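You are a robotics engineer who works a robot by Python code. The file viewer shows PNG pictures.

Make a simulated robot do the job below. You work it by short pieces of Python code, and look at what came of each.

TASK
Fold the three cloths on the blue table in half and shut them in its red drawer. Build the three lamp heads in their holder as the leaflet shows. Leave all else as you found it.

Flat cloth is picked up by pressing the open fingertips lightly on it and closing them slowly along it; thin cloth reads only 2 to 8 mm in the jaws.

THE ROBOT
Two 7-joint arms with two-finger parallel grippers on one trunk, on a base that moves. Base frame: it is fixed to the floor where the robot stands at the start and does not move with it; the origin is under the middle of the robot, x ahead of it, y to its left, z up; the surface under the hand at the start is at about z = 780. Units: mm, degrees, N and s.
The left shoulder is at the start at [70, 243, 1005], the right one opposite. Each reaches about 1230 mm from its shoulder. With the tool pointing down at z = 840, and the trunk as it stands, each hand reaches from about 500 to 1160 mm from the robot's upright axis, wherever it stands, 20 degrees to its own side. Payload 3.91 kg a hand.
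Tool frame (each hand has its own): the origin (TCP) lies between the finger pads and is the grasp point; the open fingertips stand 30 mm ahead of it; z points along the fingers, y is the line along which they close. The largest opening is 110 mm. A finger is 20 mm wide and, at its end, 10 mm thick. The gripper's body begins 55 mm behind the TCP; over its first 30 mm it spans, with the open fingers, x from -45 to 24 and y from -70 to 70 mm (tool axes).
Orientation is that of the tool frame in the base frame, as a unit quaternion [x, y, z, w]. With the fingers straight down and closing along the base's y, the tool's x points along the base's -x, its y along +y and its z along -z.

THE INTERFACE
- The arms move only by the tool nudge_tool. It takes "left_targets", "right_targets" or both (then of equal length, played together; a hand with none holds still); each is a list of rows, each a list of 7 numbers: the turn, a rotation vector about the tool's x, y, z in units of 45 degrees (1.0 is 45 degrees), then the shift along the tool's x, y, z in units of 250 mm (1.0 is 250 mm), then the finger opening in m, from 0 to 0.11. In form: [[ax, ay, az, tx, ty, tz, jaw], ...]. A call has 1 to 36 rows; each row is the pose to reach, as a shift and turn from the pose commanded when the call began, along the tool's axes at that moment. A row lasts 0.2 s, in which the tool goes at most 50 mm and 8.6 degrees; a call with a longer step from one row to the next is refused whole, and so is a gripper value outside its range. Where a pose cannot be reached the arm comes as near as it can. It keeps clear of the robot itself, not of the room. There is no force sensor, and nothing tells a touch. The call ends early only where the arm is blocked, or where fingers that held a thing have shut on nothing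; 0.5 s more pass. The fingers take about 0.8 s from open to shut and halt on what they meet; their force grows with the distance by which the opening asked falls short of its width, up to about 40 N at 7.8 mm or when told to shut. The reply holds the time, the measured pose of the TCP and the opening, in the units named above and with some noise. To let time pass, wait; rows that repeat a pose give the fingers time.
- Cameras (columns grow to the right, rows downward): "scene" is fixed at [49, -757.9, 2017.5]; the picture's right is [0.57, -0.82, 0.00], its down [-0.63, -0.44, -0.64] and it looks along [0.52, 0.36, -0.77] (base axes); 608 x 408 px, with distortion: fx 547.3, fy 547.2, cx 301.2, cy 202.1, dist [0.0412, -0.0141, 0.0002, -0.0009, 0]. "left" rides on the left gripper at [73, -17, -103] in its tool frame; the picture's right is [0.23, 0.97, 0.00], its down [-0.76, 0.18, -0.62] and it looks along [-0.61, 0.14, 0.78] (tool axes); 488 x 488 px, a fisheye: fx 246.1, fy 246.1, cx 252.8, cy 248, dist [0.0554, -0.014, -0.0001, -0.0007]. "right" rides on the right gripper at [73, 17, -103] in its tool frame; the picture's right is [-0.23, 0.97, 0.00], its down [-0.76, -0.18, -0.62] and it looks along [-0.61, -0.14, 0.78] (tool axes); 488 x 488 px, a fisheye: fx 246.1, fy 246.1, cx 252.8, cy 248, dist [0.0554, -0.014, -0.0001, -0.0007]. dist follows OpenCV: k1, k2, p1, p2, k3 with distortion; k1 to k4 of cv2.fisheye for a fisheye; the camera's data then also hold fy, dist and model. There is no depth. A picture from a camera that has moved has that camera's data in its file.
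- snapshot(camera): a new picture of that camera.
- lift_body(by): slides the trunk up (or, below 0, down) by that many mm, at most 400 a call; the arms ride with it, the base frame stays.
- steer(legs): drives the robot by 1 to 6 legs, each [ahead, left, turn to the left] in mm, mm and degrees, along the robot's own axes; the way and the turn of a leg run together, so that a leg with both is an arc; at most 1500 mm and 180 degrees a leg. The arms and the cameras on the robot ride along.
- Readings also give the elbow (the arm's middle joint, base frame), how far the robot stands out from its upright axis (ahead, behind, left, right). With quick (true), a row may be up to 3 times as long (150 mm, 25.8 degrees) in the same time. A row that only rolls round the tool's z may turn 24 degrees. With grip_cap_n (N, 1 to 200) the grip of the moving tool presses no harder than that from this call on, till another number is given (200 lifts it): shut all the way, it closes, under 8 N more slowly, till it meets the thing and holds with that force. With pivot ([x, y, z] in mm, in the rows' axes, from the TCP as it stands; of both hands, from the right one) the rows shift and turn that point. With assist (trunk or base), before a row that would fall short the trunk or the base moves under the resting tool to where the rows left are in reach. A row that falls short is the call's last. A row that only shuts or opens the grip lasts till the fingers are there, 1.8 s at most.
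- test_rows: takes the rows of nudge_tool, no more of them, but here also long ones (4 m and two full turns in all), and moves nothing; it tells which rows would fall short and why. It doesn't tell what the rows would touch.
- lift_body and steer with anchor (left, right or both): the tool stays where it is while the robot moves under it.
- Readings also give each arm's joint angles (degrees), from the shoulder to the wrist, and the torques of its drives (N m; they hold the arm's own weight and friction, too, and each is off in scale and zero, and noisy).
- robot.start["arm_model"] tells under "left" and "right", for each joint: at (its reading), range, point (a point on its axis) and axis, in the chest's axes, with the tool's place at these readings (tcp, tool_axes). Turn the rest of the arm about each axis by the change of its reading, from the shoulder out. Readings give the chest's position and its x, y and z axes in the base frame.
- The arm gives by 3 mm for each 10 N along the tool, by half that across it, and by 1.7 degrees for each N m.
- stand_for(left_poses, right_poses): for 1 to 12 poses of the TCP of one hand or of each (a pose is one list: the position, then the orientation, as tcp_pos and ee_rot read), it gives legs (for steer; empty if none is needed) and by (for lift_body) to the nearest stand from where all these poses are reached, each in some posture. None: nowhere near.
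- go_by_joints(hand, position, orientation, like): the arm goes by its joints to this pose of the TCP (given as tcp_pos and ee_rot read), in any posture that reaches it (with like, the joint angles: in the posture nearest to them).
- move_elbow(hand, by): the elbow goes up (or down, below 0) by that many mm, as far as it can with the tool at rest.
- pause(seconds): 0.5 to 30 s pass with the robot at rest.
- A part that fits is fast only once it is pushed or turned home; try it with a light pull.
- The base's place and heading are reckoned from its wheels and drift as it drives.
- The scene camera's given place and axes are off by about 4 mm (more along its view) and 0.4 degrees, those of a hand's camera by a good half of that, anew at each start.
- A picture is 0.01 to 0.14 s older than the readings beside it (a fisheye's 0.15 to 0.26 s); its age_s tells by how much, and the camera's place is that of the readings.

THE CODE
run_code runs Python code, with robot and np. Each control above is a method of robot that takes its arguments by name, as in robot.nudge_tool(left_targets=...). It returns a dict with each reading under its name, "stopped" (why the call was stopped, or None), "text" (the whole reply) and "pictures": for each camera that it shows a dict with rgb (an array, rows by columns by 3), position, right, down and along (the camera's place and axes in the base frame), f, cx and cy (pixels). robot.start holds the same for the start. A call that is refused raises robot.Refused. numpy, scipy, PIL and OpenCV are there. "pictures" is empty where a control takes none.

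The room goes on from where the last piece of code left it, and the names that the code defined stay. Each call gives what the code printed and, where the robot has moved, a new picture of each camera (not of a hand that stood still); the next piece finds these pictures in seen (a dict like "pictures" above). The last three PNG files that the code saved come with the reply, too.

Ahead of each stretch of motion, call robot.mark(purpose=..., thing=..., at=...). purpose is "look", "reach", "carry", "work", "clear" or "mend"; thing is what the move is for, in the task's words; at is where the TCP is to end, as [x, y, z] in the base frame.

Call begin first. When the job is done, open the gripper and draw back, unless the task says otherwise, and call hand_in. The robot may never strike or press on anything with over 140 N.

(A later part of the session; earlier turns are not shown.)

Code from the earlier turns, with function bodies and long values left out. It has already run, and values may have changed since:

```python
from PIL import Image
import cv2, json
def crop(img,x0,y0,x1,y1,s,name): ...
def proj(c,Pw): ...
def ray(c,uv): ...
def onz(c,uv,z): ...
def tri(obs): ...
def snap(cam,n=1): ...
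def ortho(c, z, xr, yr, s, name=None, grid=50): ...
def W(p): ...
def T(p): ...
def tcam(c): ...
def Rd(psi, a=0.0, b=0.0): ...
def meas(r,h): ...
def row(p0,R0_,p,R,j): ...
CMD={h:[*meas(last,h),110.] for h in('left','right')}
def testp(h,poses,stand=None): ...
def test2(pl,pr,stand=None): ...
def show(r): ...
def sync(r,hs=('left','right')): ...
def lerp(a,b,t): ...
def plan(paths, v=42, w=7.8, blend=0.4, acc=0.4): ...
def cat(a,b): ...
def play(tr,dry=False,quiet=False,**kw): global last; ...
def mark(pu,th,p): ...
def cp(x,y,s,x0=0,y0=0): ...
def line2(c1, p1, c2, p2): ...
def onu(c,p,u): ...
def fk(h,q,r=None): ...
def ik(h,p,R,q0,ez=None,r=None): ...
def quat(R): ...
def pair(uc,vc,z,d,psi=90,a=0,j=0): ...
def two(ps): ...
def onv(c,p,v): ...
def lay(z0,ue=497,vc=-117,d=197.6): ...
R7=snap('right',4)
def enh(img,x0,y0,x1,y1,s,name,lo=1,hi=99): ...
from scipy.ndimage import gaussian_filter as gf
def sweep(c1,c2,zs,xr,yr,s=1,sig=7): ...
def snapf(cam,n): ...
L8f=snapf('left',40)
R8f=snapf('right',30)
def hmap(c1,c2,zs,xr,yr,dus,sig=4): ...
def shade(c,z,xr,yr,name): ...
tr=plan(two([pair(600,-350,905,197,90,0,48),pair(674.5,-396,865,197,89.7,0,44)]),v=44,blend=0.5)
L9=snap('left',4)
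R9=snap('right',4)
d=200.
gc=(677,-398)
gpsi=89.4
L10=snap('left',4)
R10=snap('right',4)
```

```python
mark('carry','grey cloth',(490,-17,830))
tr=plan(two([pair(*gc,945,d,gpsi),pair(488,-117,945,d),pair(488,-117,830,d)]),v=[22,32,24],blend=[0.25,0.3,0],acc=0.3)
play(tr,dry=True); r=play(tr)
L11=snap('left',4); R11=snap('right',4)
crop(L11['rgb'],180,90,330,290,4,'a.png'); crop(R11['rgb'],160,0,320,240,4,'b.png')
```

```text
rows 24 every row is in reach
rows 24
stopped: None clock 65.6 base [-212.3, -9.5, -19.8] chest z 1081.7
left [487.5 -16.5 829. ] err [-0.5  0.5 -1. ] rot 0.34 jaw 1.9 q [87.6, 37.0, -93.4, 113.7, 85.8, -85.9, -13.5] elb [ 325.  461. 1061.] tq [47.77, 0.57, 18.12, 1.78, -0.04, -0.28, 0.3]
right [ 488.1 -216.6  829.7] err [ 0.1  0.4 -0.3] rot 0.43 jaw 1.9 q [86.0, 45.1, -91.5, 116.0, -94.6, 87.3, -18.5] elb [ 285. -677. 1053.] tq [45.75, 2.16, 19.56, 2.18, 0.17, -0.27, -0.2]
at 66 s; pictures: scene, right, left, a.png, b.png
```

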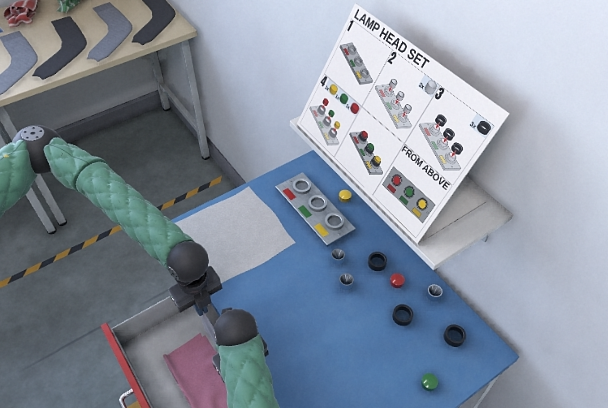

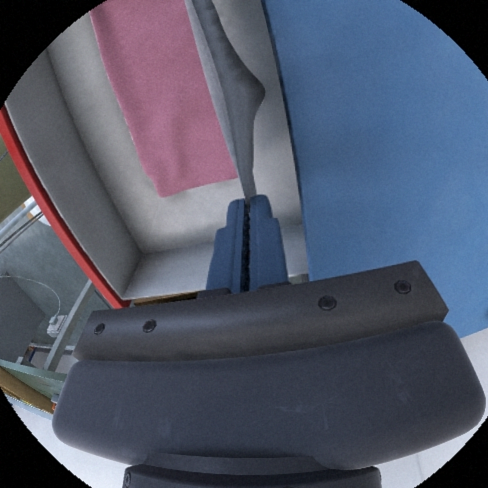

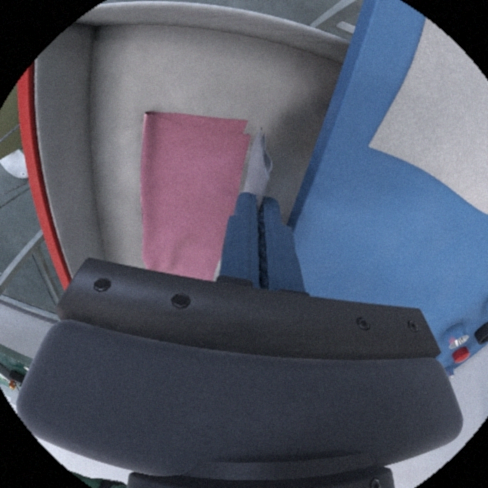

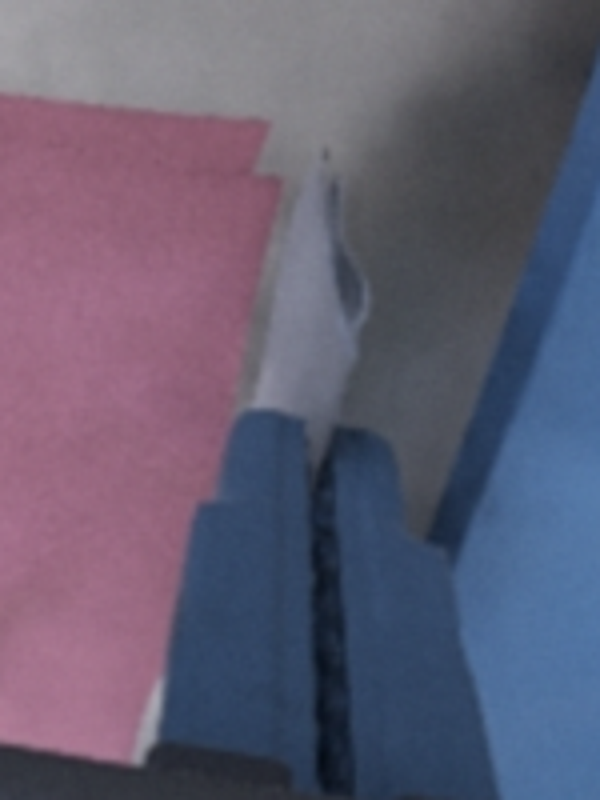

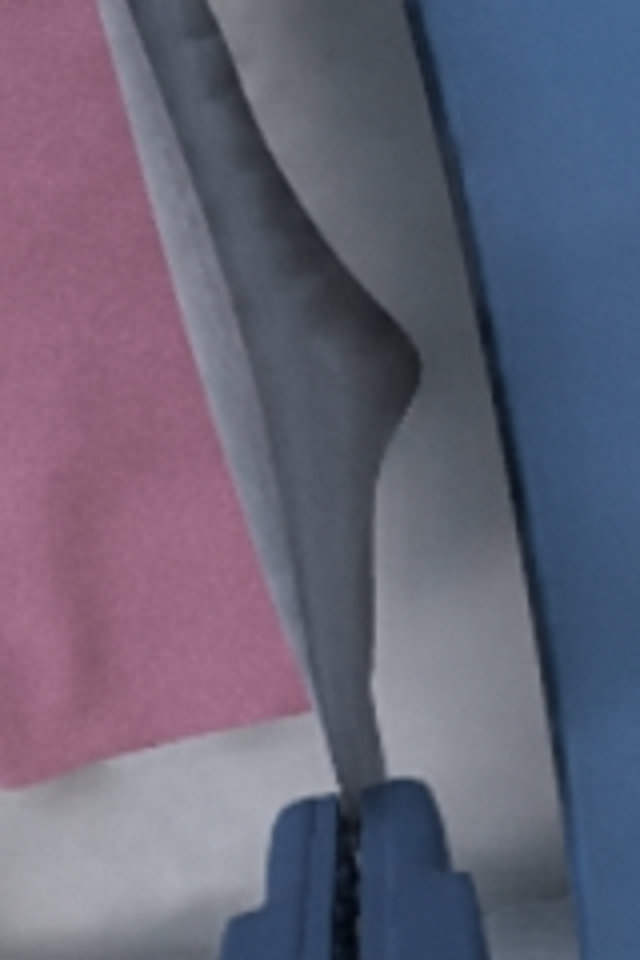

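```python
def lay2(z0,d,vc=-117,du=0):
    pts=[(502,113,0),(480,106,0),(450,97,1),(420,76,3),(392,43,5),(372,15,5)]
    out=[]
    for u,dz,a in pts:
        tip=np.array([u+du,vc,z0+dz]); c=tip-30*Rd(90,a)[:,2]
        out.append(pair(c[0],c[1],c[2],d,90,a))
    return out
ps=lay2(653,d)
mark('work','grey cloth',ps[-1][0][0])
tr=plan(two(ps),v=[14,10,12,12,12,9],blend=[0.15,0.5,0.5,0.5,0.5,0],acc=0.35)
play(tr,dry=True); r=play(tr)
L12=snap('left',4); R12=snap('right',4)
ortho(tcam(L12),656,(300,550),(-120,80),4,'a.png',grid=25)
ortho(tcam(R12),656,(300,550),(-320,-100),4,'b.png',grid=25)
```

```text
rows 21 every row is in reach
rows 21
stopped: None clock 70.6 base [-212.3, -9.5, -19.8] chest z 1083.1
left [369.1 -17.1 697.5] err [-0.3 -0.1 -0.4] rot 0.12 jaw 1.9 q [78.2, 38.6, -101.3, 126.0, 65.8, -80.5, 0.3] elb [306. 474. 985.] tq [40.75, 2.2, 15.44, 5.97, 0.02, -0.21, 0.29]
right [ 368.9 -216.8  698.6] err [-0.5  0.2  0.7] rot 0.05 jaw 1.9 q [75.7, 48.4, -98.8, 128.9, -115.5, 80.5, -5.8] elb [ 252. -700.  983.] tq [39.16, 5.47, 16.67, 6.95, -0.02, -0.3, -0.22]
at 71 s; pictures: scene, right, left, a.png, b.png
```

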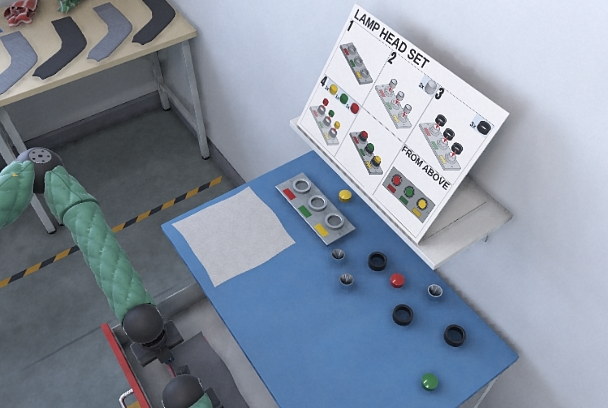

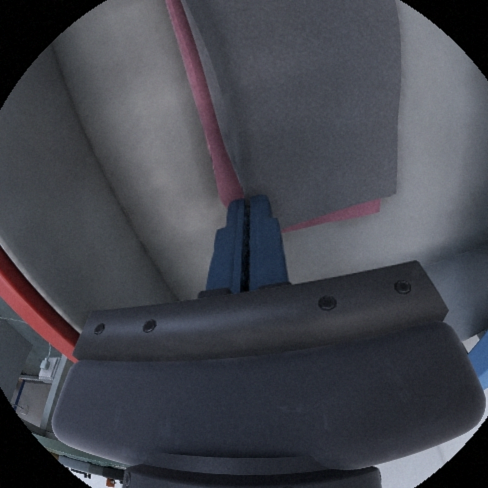

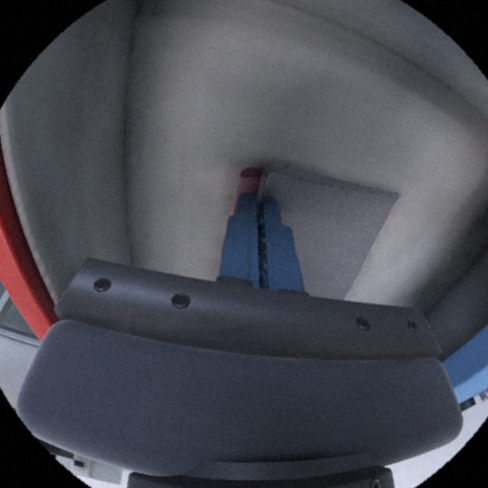

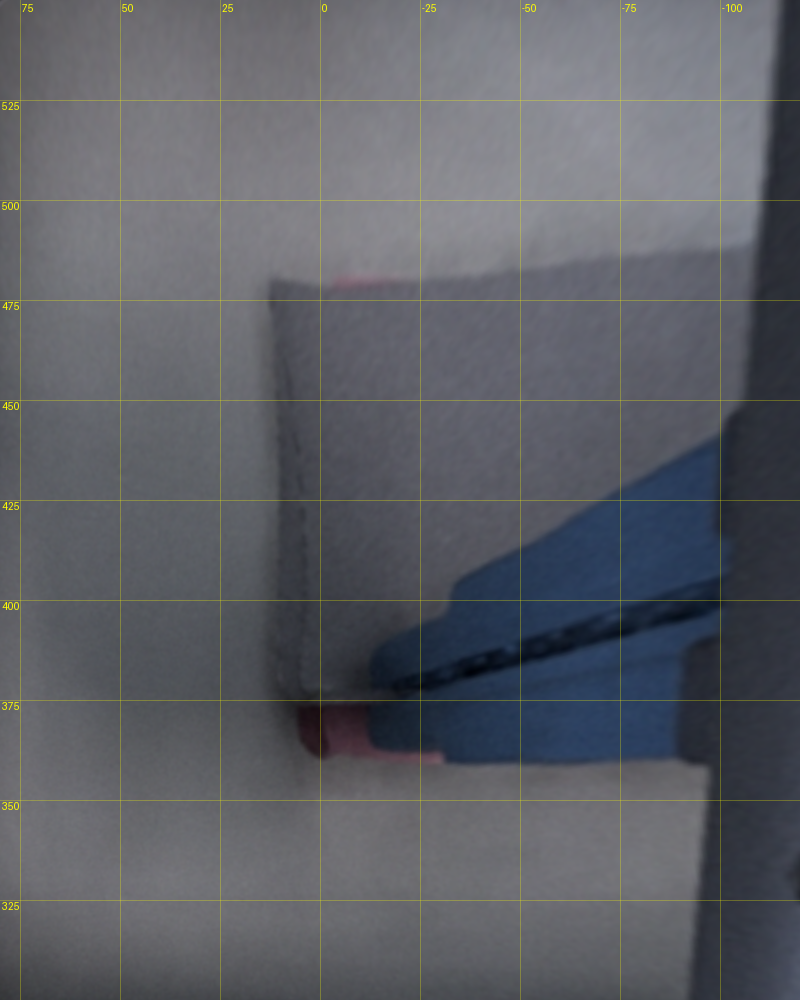

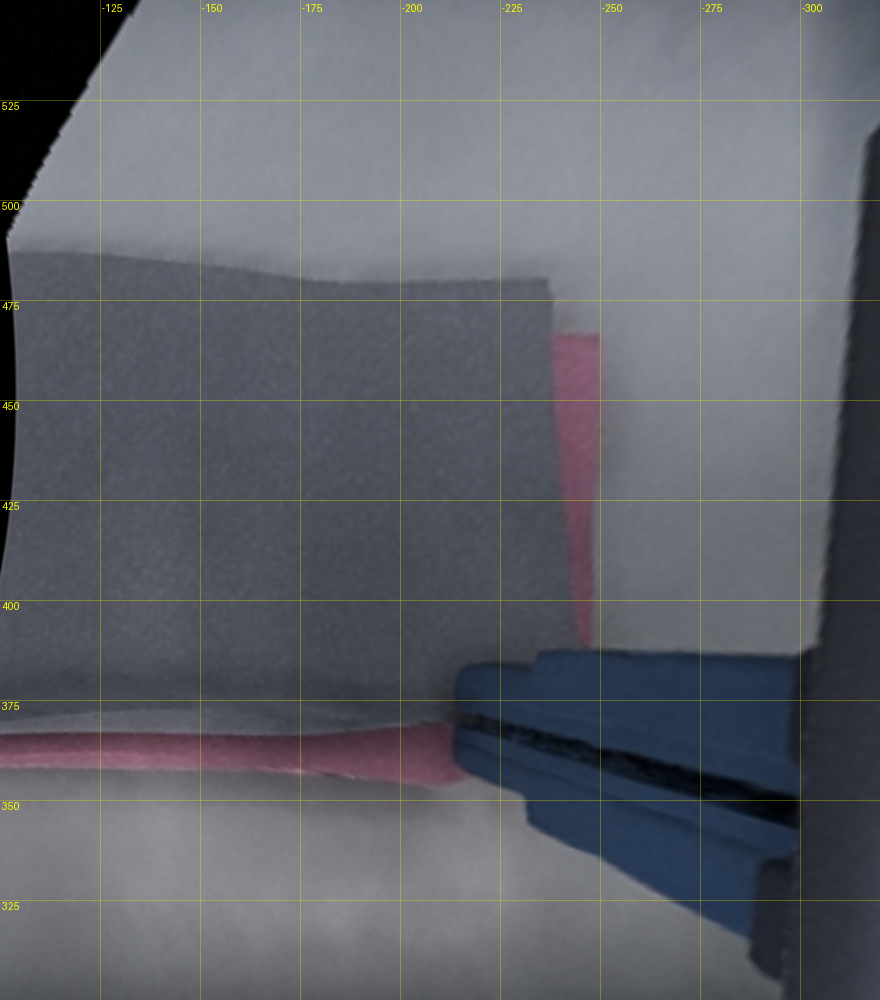

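```python
c=(CMD['left'][0]+CMD['right'][0])/2
mark('clear','grey cloth',(385,-17,830))
tr=two([pair(c[0],c[1],c[2]+dz,d,90,5,j) for j,dz in((20,1),(36,3),(44,5),(44,8))])
play(tr,quiet=True)
r=play(plan(two([pair(c[0],c[1],c[2]+55,d,90,3,44),pair(400,-110,850,d,90,0,44)]),v=[16,38],blend=0.3),quiet=True)
L13=snap('left',8); R13=snap('right',8)
ortho(tcam(L13),657,(280,560),(-320,110),2.5,'a.png',grid=25)
ortho(tcam(R13),657,(280,560),(-320,110),2.5,'b.png',grid=25)
mark('reach','white cloth',(678,256,865))
tr=plan(two([pair(560,60,900,d,90,0,44),pair(678,156,865,d,90,0,44)]),v=44,blend=0.5)
play(tr,dry=True); r=play(tr)
L14=snap('left',4); R14=snap('right',4)
A=ortho(tcam(L14),781,(520,850),(150,330),3,'c1.png',grid=25); B=ortho(tcam(R14),781,(520,850),(-20,160),3,'c2.png',grid=25)
Image.fromarray(np.hstack([np.array(Image.open('c1.png')),np.array(Image.open('c2.png'))])).save('c.png')
import os; os.remove('c1.png'); os.remove('c2.png')
```

```text
rows 12 every row is in reach
rows 12
stopped: None clock 77.7 base [-212.3, -9.5, -19.8] chest z 1082.9
left [677.7 255.4 864.3] err [-0.3 -0.6 -0.7] rot 0.15 jaw 44.5 q [89.9, 48.3, -91.7, 88.5, 89.4, -87.8, -50.0] elb [ 259.  544. 1082.] tq [49.5, -0.09, 18.75, 0.62, 0.01, -0.28, 0.22]
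right [678.5  55.8 865.1] err [ 0.5 -0.2  0.1] rot 0.1 jaw 43.3 q [88.4, 10.4, -89.4, 74.1, -92.1, 89.4, -25.8] elb [ 415. -381. 1069.] tq [59.5, 2.5, 18.98, 3.33, 0.04, -0.2, -0.06]
at 78 s; pictures: scene, right, left, a.png, b.png, c.png
```

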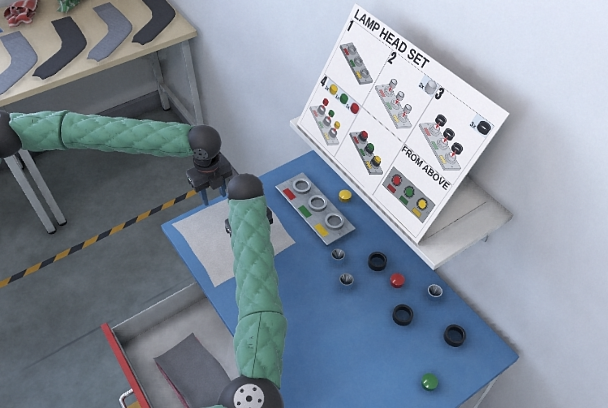

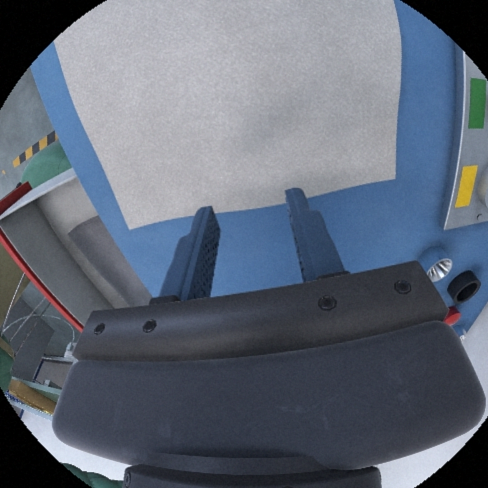

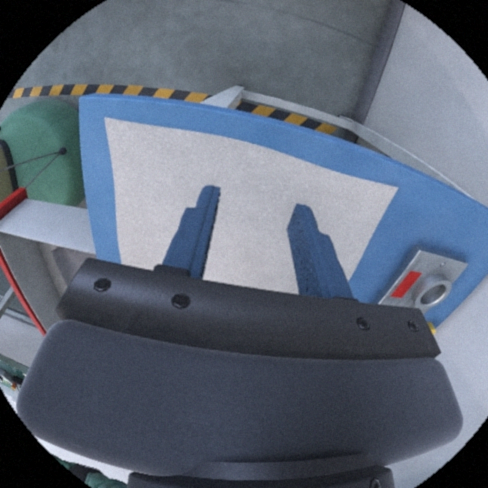

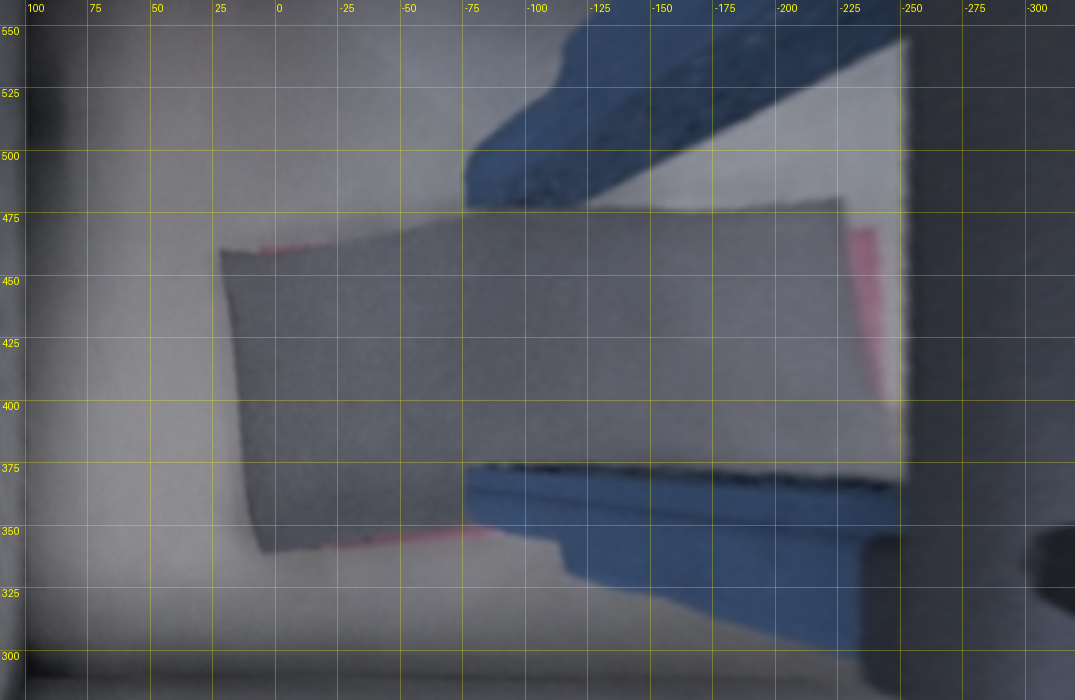

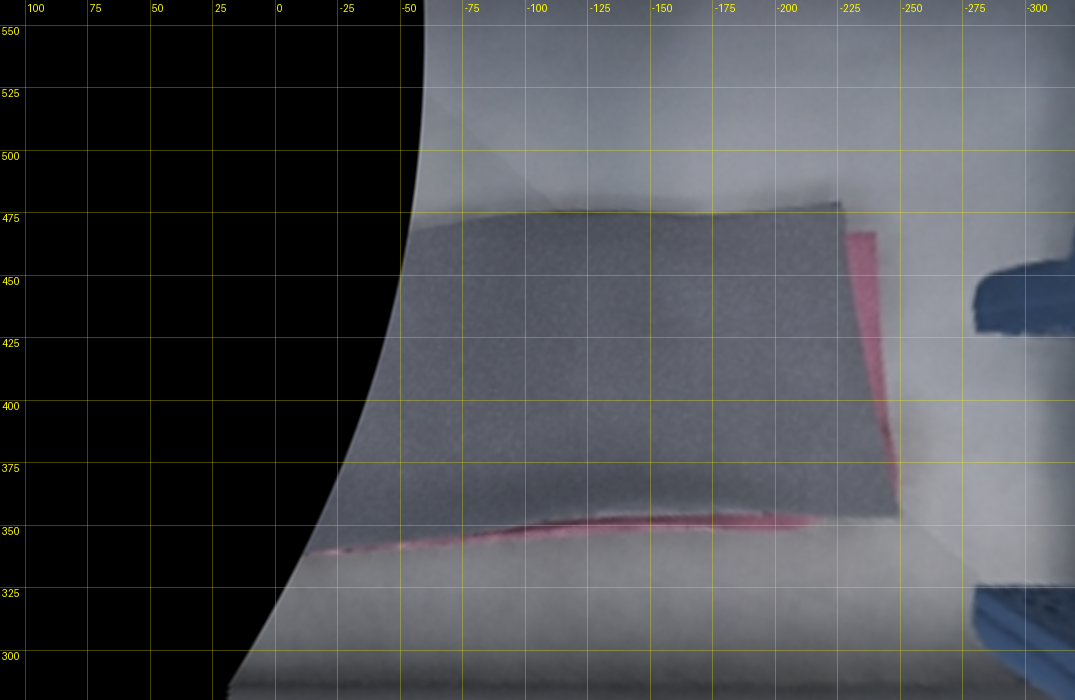

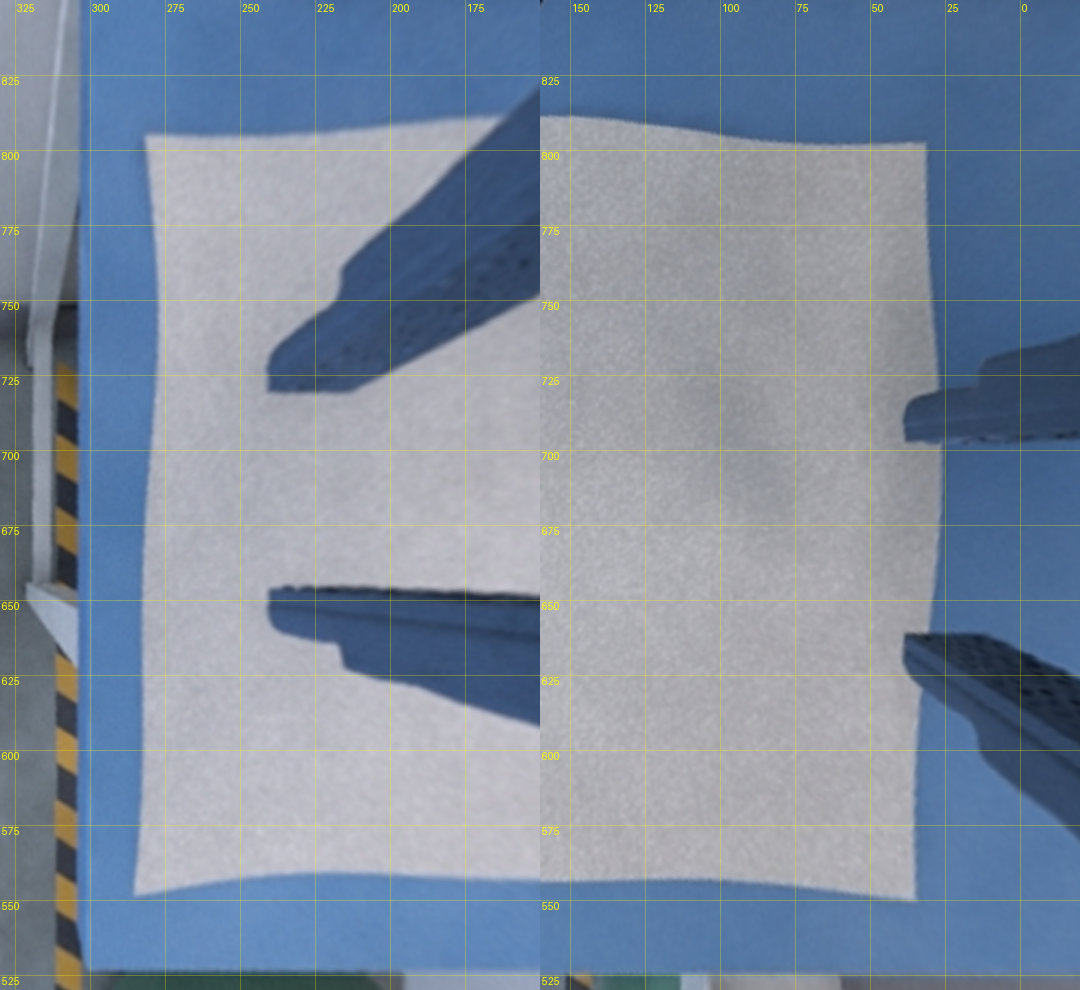

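```python
gc=(678.6,154.3); gpsi=89.4
mark('reach','white cloth',(680,254,809))
r=play(plan(two([pair(*gc,820,d,gpsi,0,44),pair(*gc,808.8,d,gpsi,0,44)]),v=[30,7],blend=0.3))
mark('work','white cloth',(680,254,809))
r=play(two([pair(*gc,808.8,d,gpsi,0,j) for j in(39,34,29,24,19,14,0,0)]))
L15=snap('left',4); R15=snap('right',4)
ortho(tcam(L15),781,(520,850),(150,330),3,'a.png',grid=25); ortho(tcam(R15),781,(520,850),(-20,160),3,'b.png',grid=25)
```

```text
rows 6
stopped: None clock 79.0 base [-212.3, -9.6, -19.8] chest z 1085.6
left [678.8 253.6 811. ] err [-0.9 -0.7  2.2] rot 0.24 jaw 44.5 q [86.5, 47.6, -92.7, 87.5, 87.4, -84.1, -50.7] elb [ 262.  539. 1060.] tq [47.08, 0.22, 16.98, 0.89, -0.04, -0.07, 0.22]
right [677.4  54.  811.3] err [-0.1 -0.3  2.5] rot 0.12 jaw 43.7 q [85.3, 10.3, -91.2, 73.5, -94.3, 86.4, -25.6] elb [ 413. -379. 1042.] tq [53.61, 0.91, 15.18, 2.09, 0.08, -0.51, -0.01]
rows 8
stopped: None clock 82.6 base [-212.3, -9.5, -19.8] chest z 1085.4
left [679.5 254.  811.1] err [-0.1 -0.3  2.3] rot 0.39 jaw 1.9 q [86.3, 47.7, -92.6, 87.4, 87.3, -84.0, -50.8] elb [ 261.  540. 1060.] tq [46.58, 0.29, 16.09, 1.03, -0.14, -0.02, 0.26]
right [677.   55.  811.3] err [-0.5  0.7  2.5] rot 0.24 jaw 1.9 q [85.4, 10.1, -91.2, 73.4, -94.3, 86.5, -25.8] elb [ 413. -378. 1042.] tq [53.0, 0.19, 16.89, 1.03, -0.2, -0.43, -0.12]
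at 83 s; pictures: scene, right, left, a.png, b.png
```

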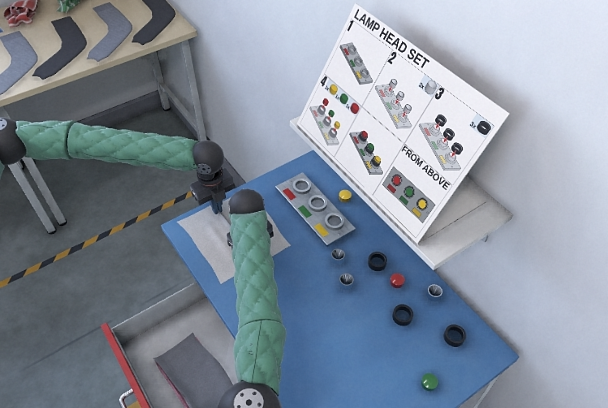

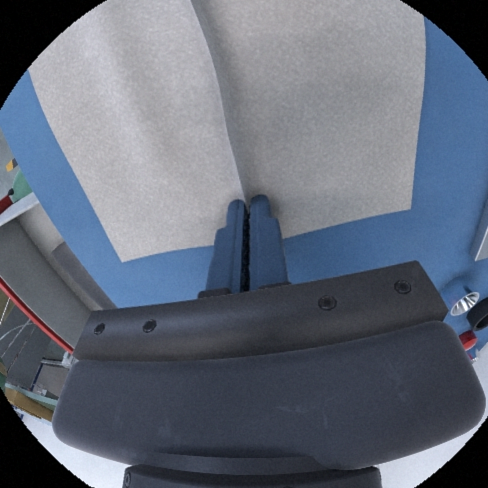

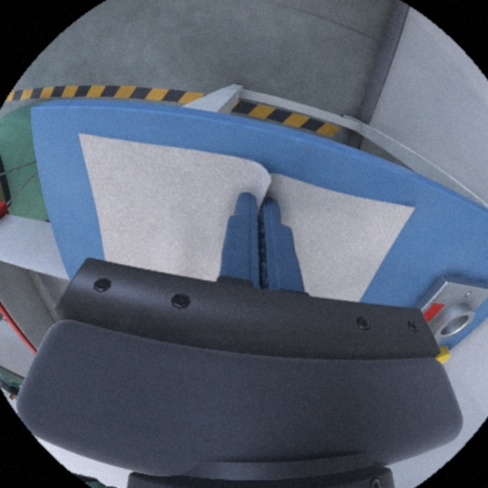

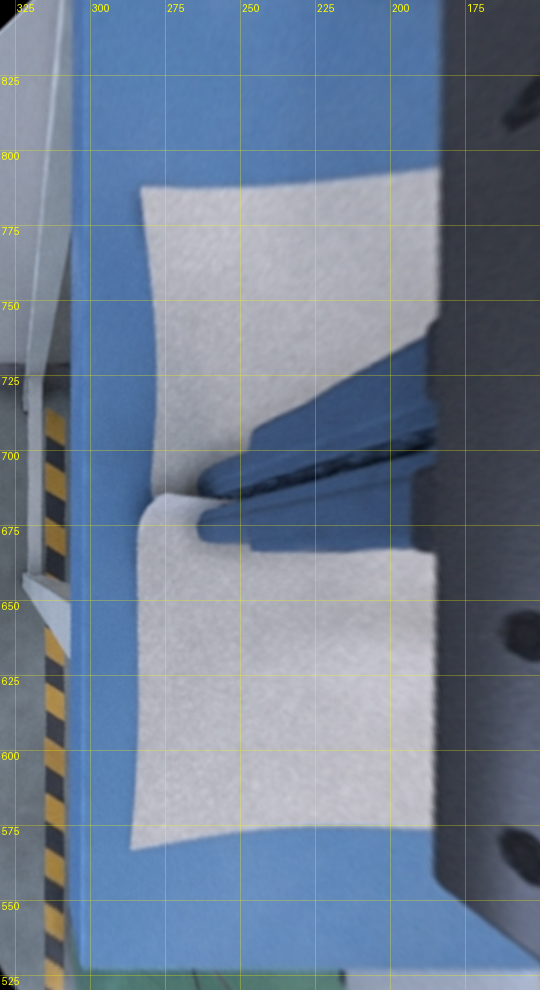

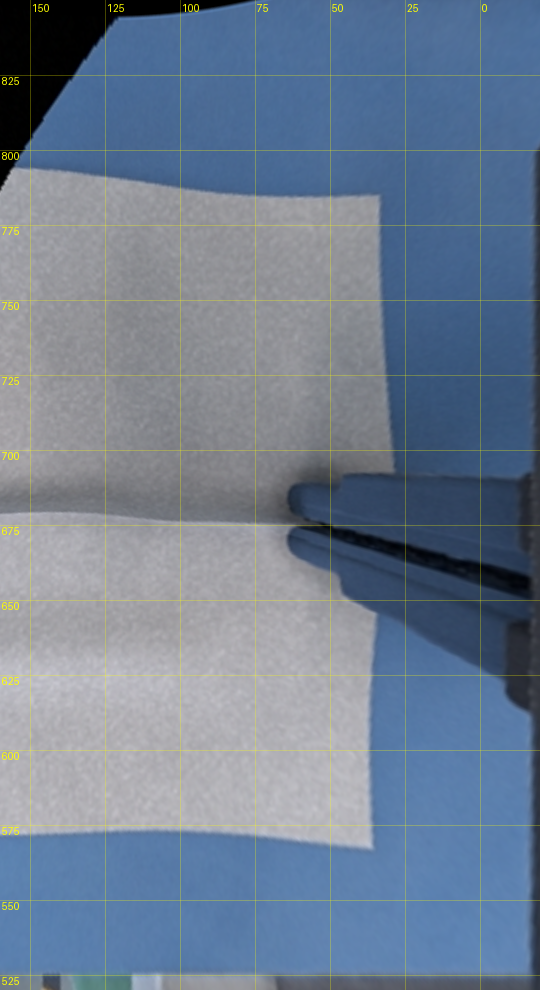

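```python
mark('carry','white cloth',(490,-17,830))
tr=plan(two([pair(*gc,945,d,gpsi),pair(488,-114,945,d),pair(488,-114,830,d)]),v=[22,32,24],blend=[0.25,0.3,0],acc=0.3)
play(tr,dry=True); r=play(tr)
L16=snap('left',4); R16=snap('right',4)
crop(L16['rgb'],180,90,330,290,4,'a.png'); crop(R16['rgb'],160,0,320,240,4,'b.png')
```

```text
rows 24 every row is in reach
rows 24
stopped: None clock 88.4 base [-212.3, -9.5, -19.8] chest z 1083.3
left [487.9 -14.5 829.8] err [-0.1 -0.5 -0.2] rot 0.27 jaw 1.9 q [88.1, 37.0, -94.1, 113.6, 85.8, -85.8, -13.3] elb [ 325.  461. 1066.] tq [47.8, -0.54, 17.75, 1.65, 0.02, -0.35, 0.29]
right [ 488.2 -213.5  829.9] err [ 0.2  0.5 -0.1] rot 0.19 jaw 1.9 q [84.6, 44.9, -90.0, 116.2, -95.7, 88.0, -18.4] elb [ 285. -675. 1046.] tq [46.46, 2.49, 19.25, 2.1, -0.02, -0.27, -0.24]
at 89 s; pictures: scene, right, left, a.png, b.png
```

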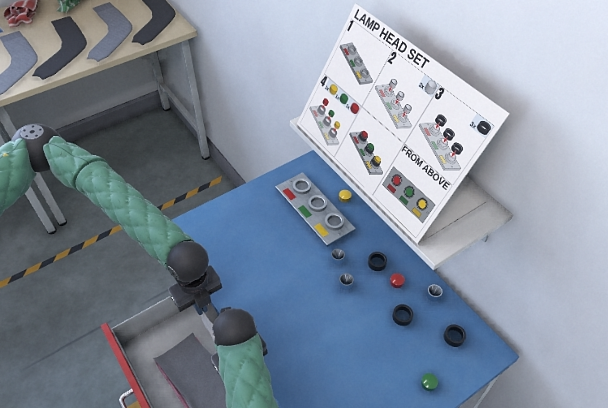

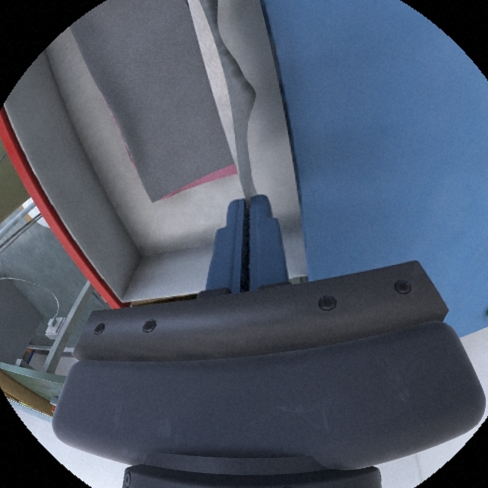

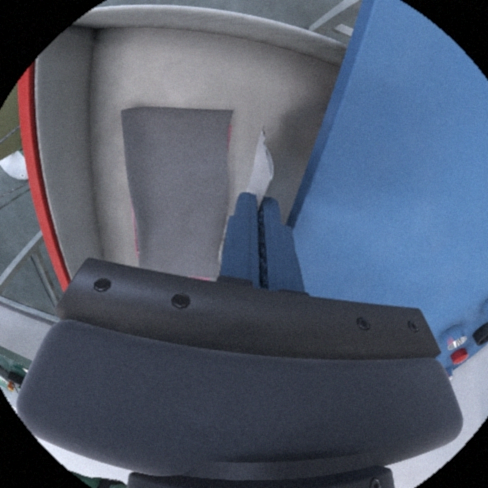

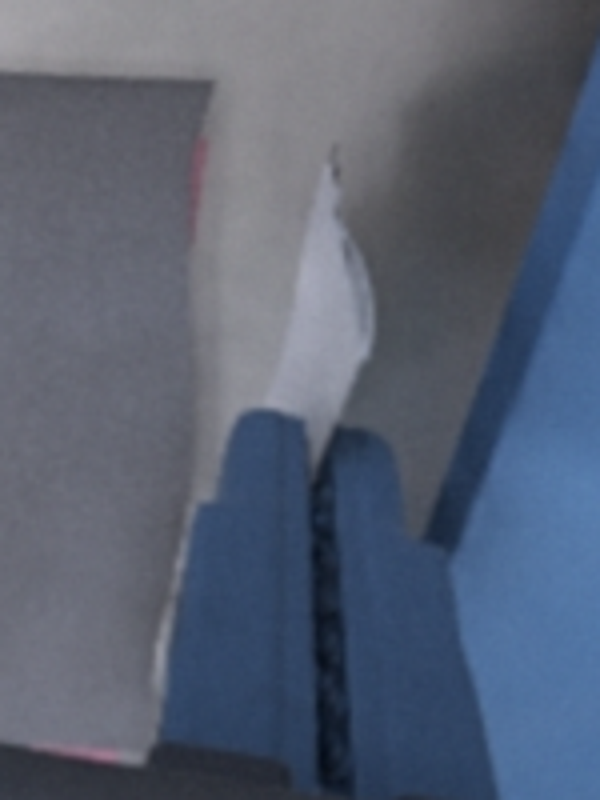

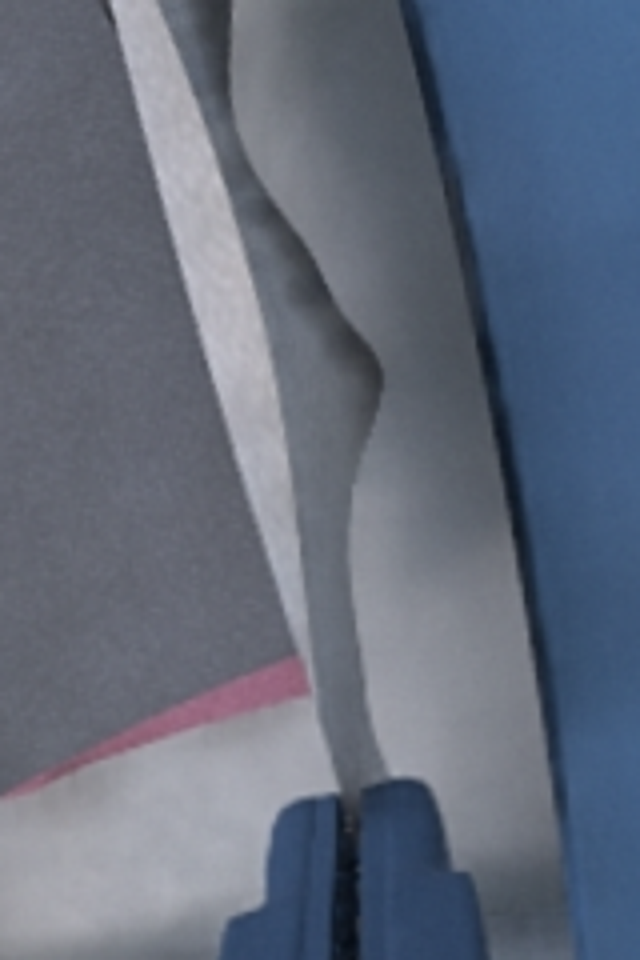

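```python
ps=[]
for u,z,a in[(503,766,0),(480,760,0),(450,752,1),(420,732,3),(392,703,5),(374,679,6)]:
    c=np.array([u,-114,z])-30*Rd(90,a)[:,2]; ps.append(pair(*c,d,90,a))
mark('work','white cloth',ps[-1][0][0])
tr=plan(two(ps),v=[14,10,12,12,12,9],blend=[0.15,0.5,0.5,0.5,0.5,0],acc=0.35)
r=play(tr)
L17=snap('left',4); R17=snap('right',4)
ortho(tcam(L17),659,(300,550),(-120,80),4,'a.png',grid=25)
ortho(tcam(R17),659,(300,550),(-320,-100),4,'b.png',grid=25)
```

```text
rows 21
stopped: None clock 93.4 base [-212.3, -9.6, -19.8] chest z 1083.4
left [371.  -14.2 708.5] err [ 0.1 -0.2 -0.3] rot 0.13 jaw 1.9 q [79.8, 39.0, -101.9, 126.8, 65.7, -80.3, 1.0] elb [306. 476. 998.] tq [40.59, 1.45, 15.22, 5.27, -0.11, -0.55, 0.28]
right [ 370.7 -214.3  709. ] err [-0.2 -0.3  0.2] rot 0.16 jaw 1.9 q [75.0, 48.4, -96.8, 129.5, -115.8, 81.8, -5.8] elb [ 251. -700.  980.] tq [39.6, 6.65, 18.02, 7.25, 0.26, -0.06, -0.23]
at 94 s; pictures: scene, right, left, a.png, b.png
```

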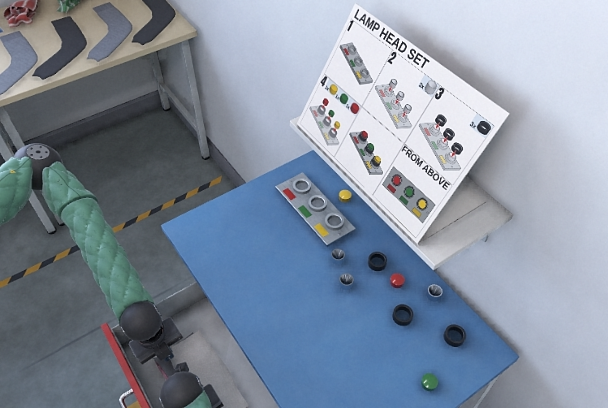

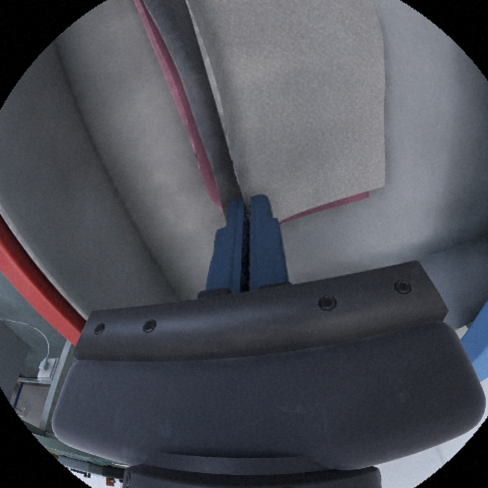

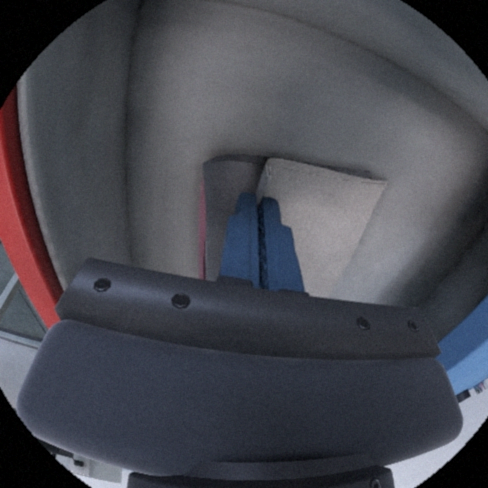

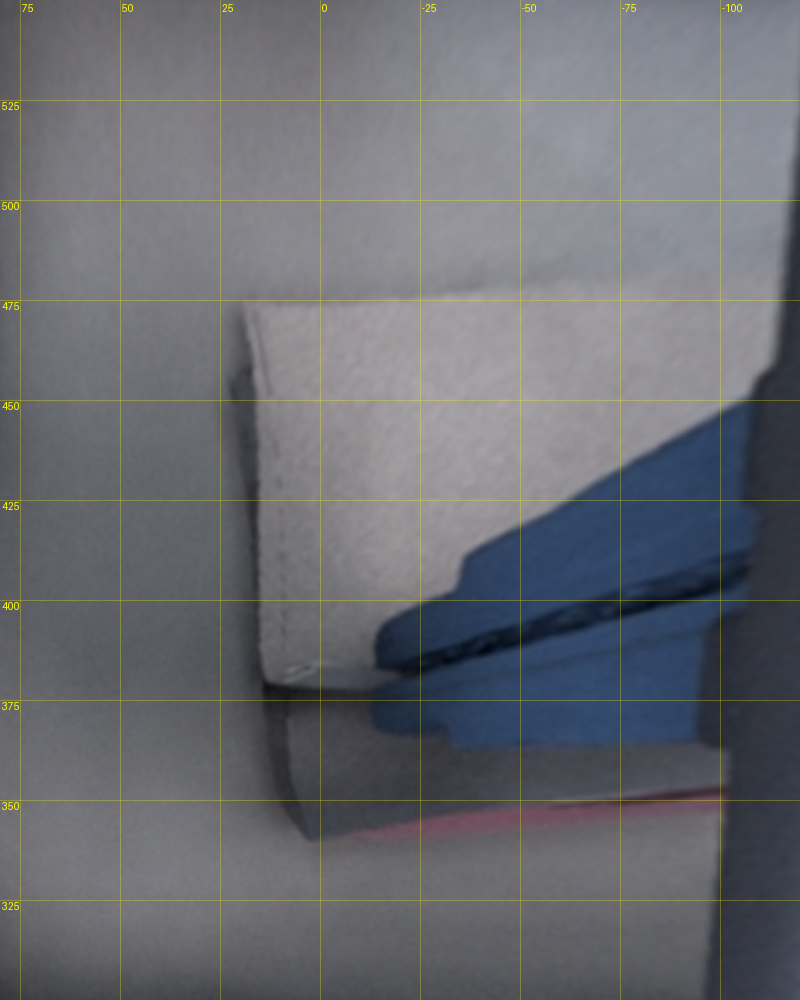

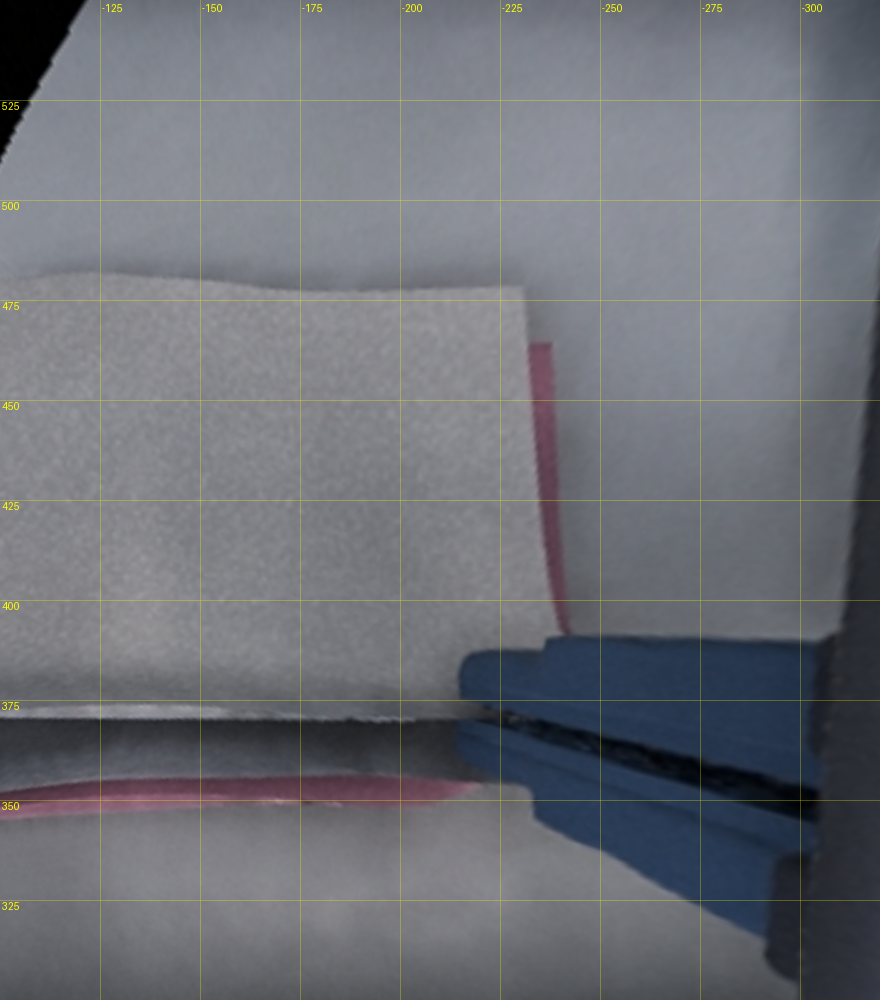

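```python
c=(CMD['left'][0]+CMD['right'][0])/2
mark('clear','white cloth',(360,-14,850))
play(two([pair(c[0],c[1],c[2]+dz,d,90,6,j) for j,dz in((20,0),(36,1),(46,3),(46,6))]),quiet=True)
a=pair(c[0],c[1],c[2]+55,d,90,4,46); b=pair(372,-114,845,d,90,4,46)
r=play(plan(two([a,b]),v=[16,38],blend=0.3))
L18=snap('left',8); R18=snap('right',8)
ortho(tcam(L18),659,(280,560),(-320,110),2.5,'a.png',grid=25)
ortho(tcam(R18),659,(280,560),(-320,110),2.5,'b.png',grid=25)
```

```text
rows 8
stopped: None clock 97.3 base [-212.3, -9.5, -19.8] chest z 1083.1
left [371.7 -13.8 844.5] err [-0.3  0.2 -0.5] rot 0.28 jaw 46.0 q [88.5, 40.0, -94.2, 129.9, 81.1, -86.9, 0.1] elb [ 309.  485. 1070.] tq [41.45, -0.07, 15.7, 2.19, -0.13, -0.26, 0.3]
right [ 372.3 -214.2  845.4] err [ 0.3 -0.2  0.4] rot 0.13 jaw 46.0 q [84.9, 49.2, -90.1, 132.5, -99.6, 88.9, -6.3] elb [ 258. -705. 1050.] tq [38.43, 2.98, 17.9, 2.83, 0.02, -0.51, -0.19]
at 97 s; pictures: scene, right, left, a.png, b.png
```

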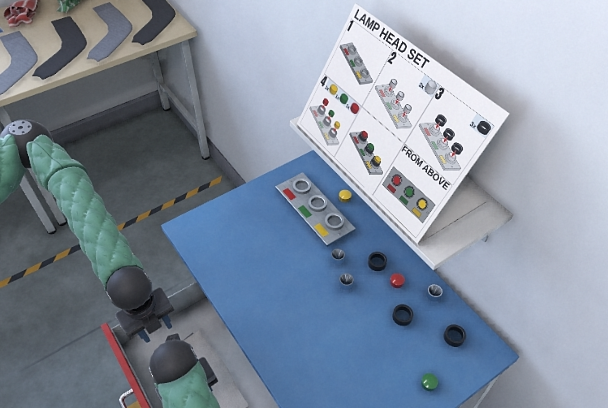

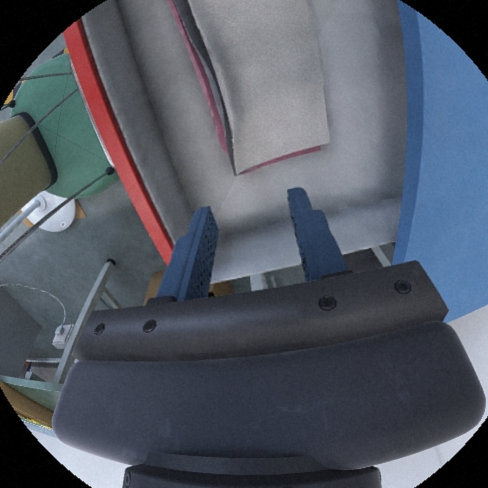

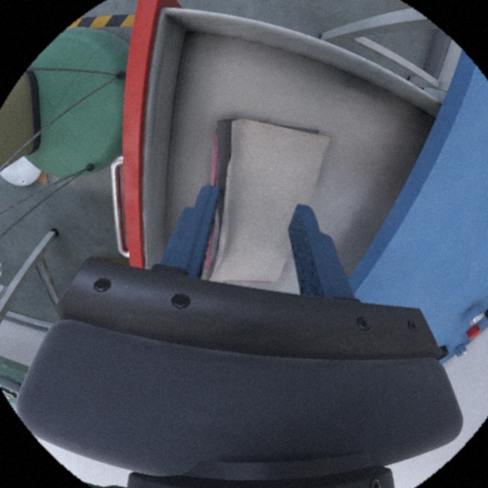

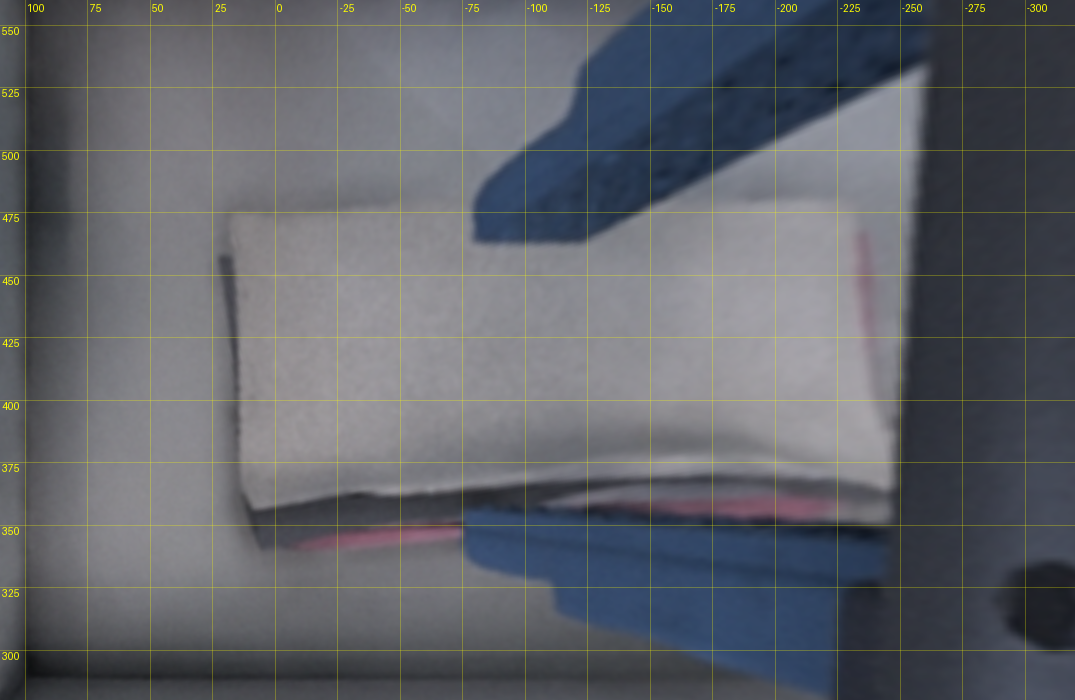

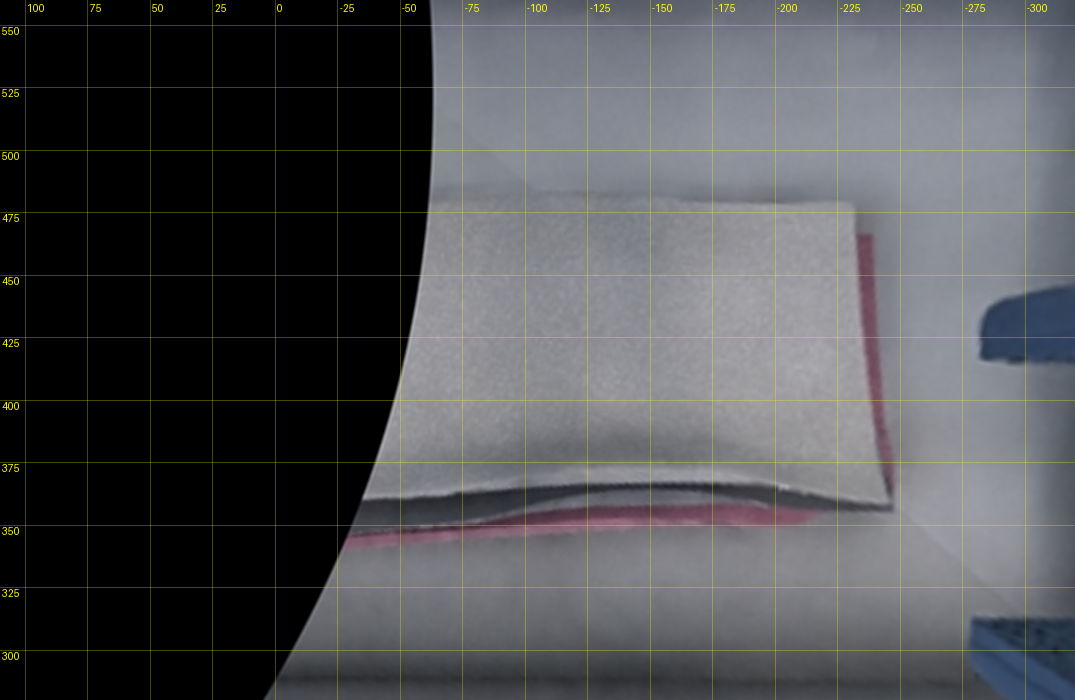

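```python
Rp=Rd(90,50); tip=lambda u,z=713:np.array([u,-117,z])-30*Rp[:,2]
tr=plan({'left':[((285,-70,850),Rd(90,15),20),((215,-117,800),Rd(90,38),0),(tip(248),Rp,0)],
         'right':[((395,-290,885),Rd(110),52),((430,-290,925),Rd(145),58),((450,-230,935),Rd(180),60)]},v=[36,34,22],blend=0.45)
play(tr,dry=True)
for q in tr['left']: print(q[0].round(), round(q[2]),(q[0]+30*q[1][:,2]-(q[2]/2+10)*q[1][:,1]).round(),(q[0]+30*q[1][:,2]+(q[2]/2+10)*q[1][:,1]).round(),(q[0]-55*q[1][:,2]+70*q[1][:,1]).round())
```

```text
rows 15 left hand would fall short: row 8, 9, 10, 11 (row 8: joint 4 at its end (1 is at the shoulder); short by 19.0 mm and 5.0 degrees; another posture of the arm reaches the last pose; with assist the robot looks for a place from which the rows are in reach)
[367. -18. 845.] 44 [337. -18. 813.] [401. -18. 818.] [432. -18. 906.]
[350. -28. 846.] 39 [324. -28. 813.] [383. -28. 820.] [413. -28. 909.]
[324. -45. 848.] 32 [304. -45. 814.] [354. -45. 823.] [383. -45. 914.]
[297. -62. 846.] 24 [283. -62. 812.] [326. -62. 822.] [351. -62. 917.]
[276. -76. 840.] 18 [268. -76. 806.] [304. -76. 818.] [325. -76. 915.]
[259. -88. 831.] 13 [256. -88. 797.] [286. -88. 810.] [301. -88. 910.]
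[244. -98. 821.] 8 [246. -98. 788.] [271. -98. 801.] [279. -98. 902.]
[ 232. -106.  810.] 5 [ 238. -106.  778.] [ 259. -106.  791.] [ 261. -106.  894.]
[ 224. -112.  797.] 2 [ 233. -112.  767.] [ 251. -112.  780.] [ 247. -112.  883.]
[ 220. -116.  785.] 1 [ 231. -116.  755.] [ 247. -116.  768.] [ 237. -116.  872.]
[ 219. -117.  771.] 0 [ 233. -117.  742.] [ 247. -117.  756.] [ 233. -117.  859.]
[ 221. -117.  756.] 0 [ 236. -117.  728.] [ 250. -117.  743.] [ 231. -117.  845.]
[ 223. -117.  743.] 0 [ 239. -117.  716.] [ 252. -117.  731.] [ 229. -117.  832.]
[ 225. -117.  735.] 0 [ 241. -117.  708.] [ 254. -117.  723.] [ 228. -117.  824.]
[ 225. -117.  732.] 0 [ 242. -117.  705.] [ 254. -117.  721.] [ 228. -117.  821.]
at 97 s; pictures: scene
```

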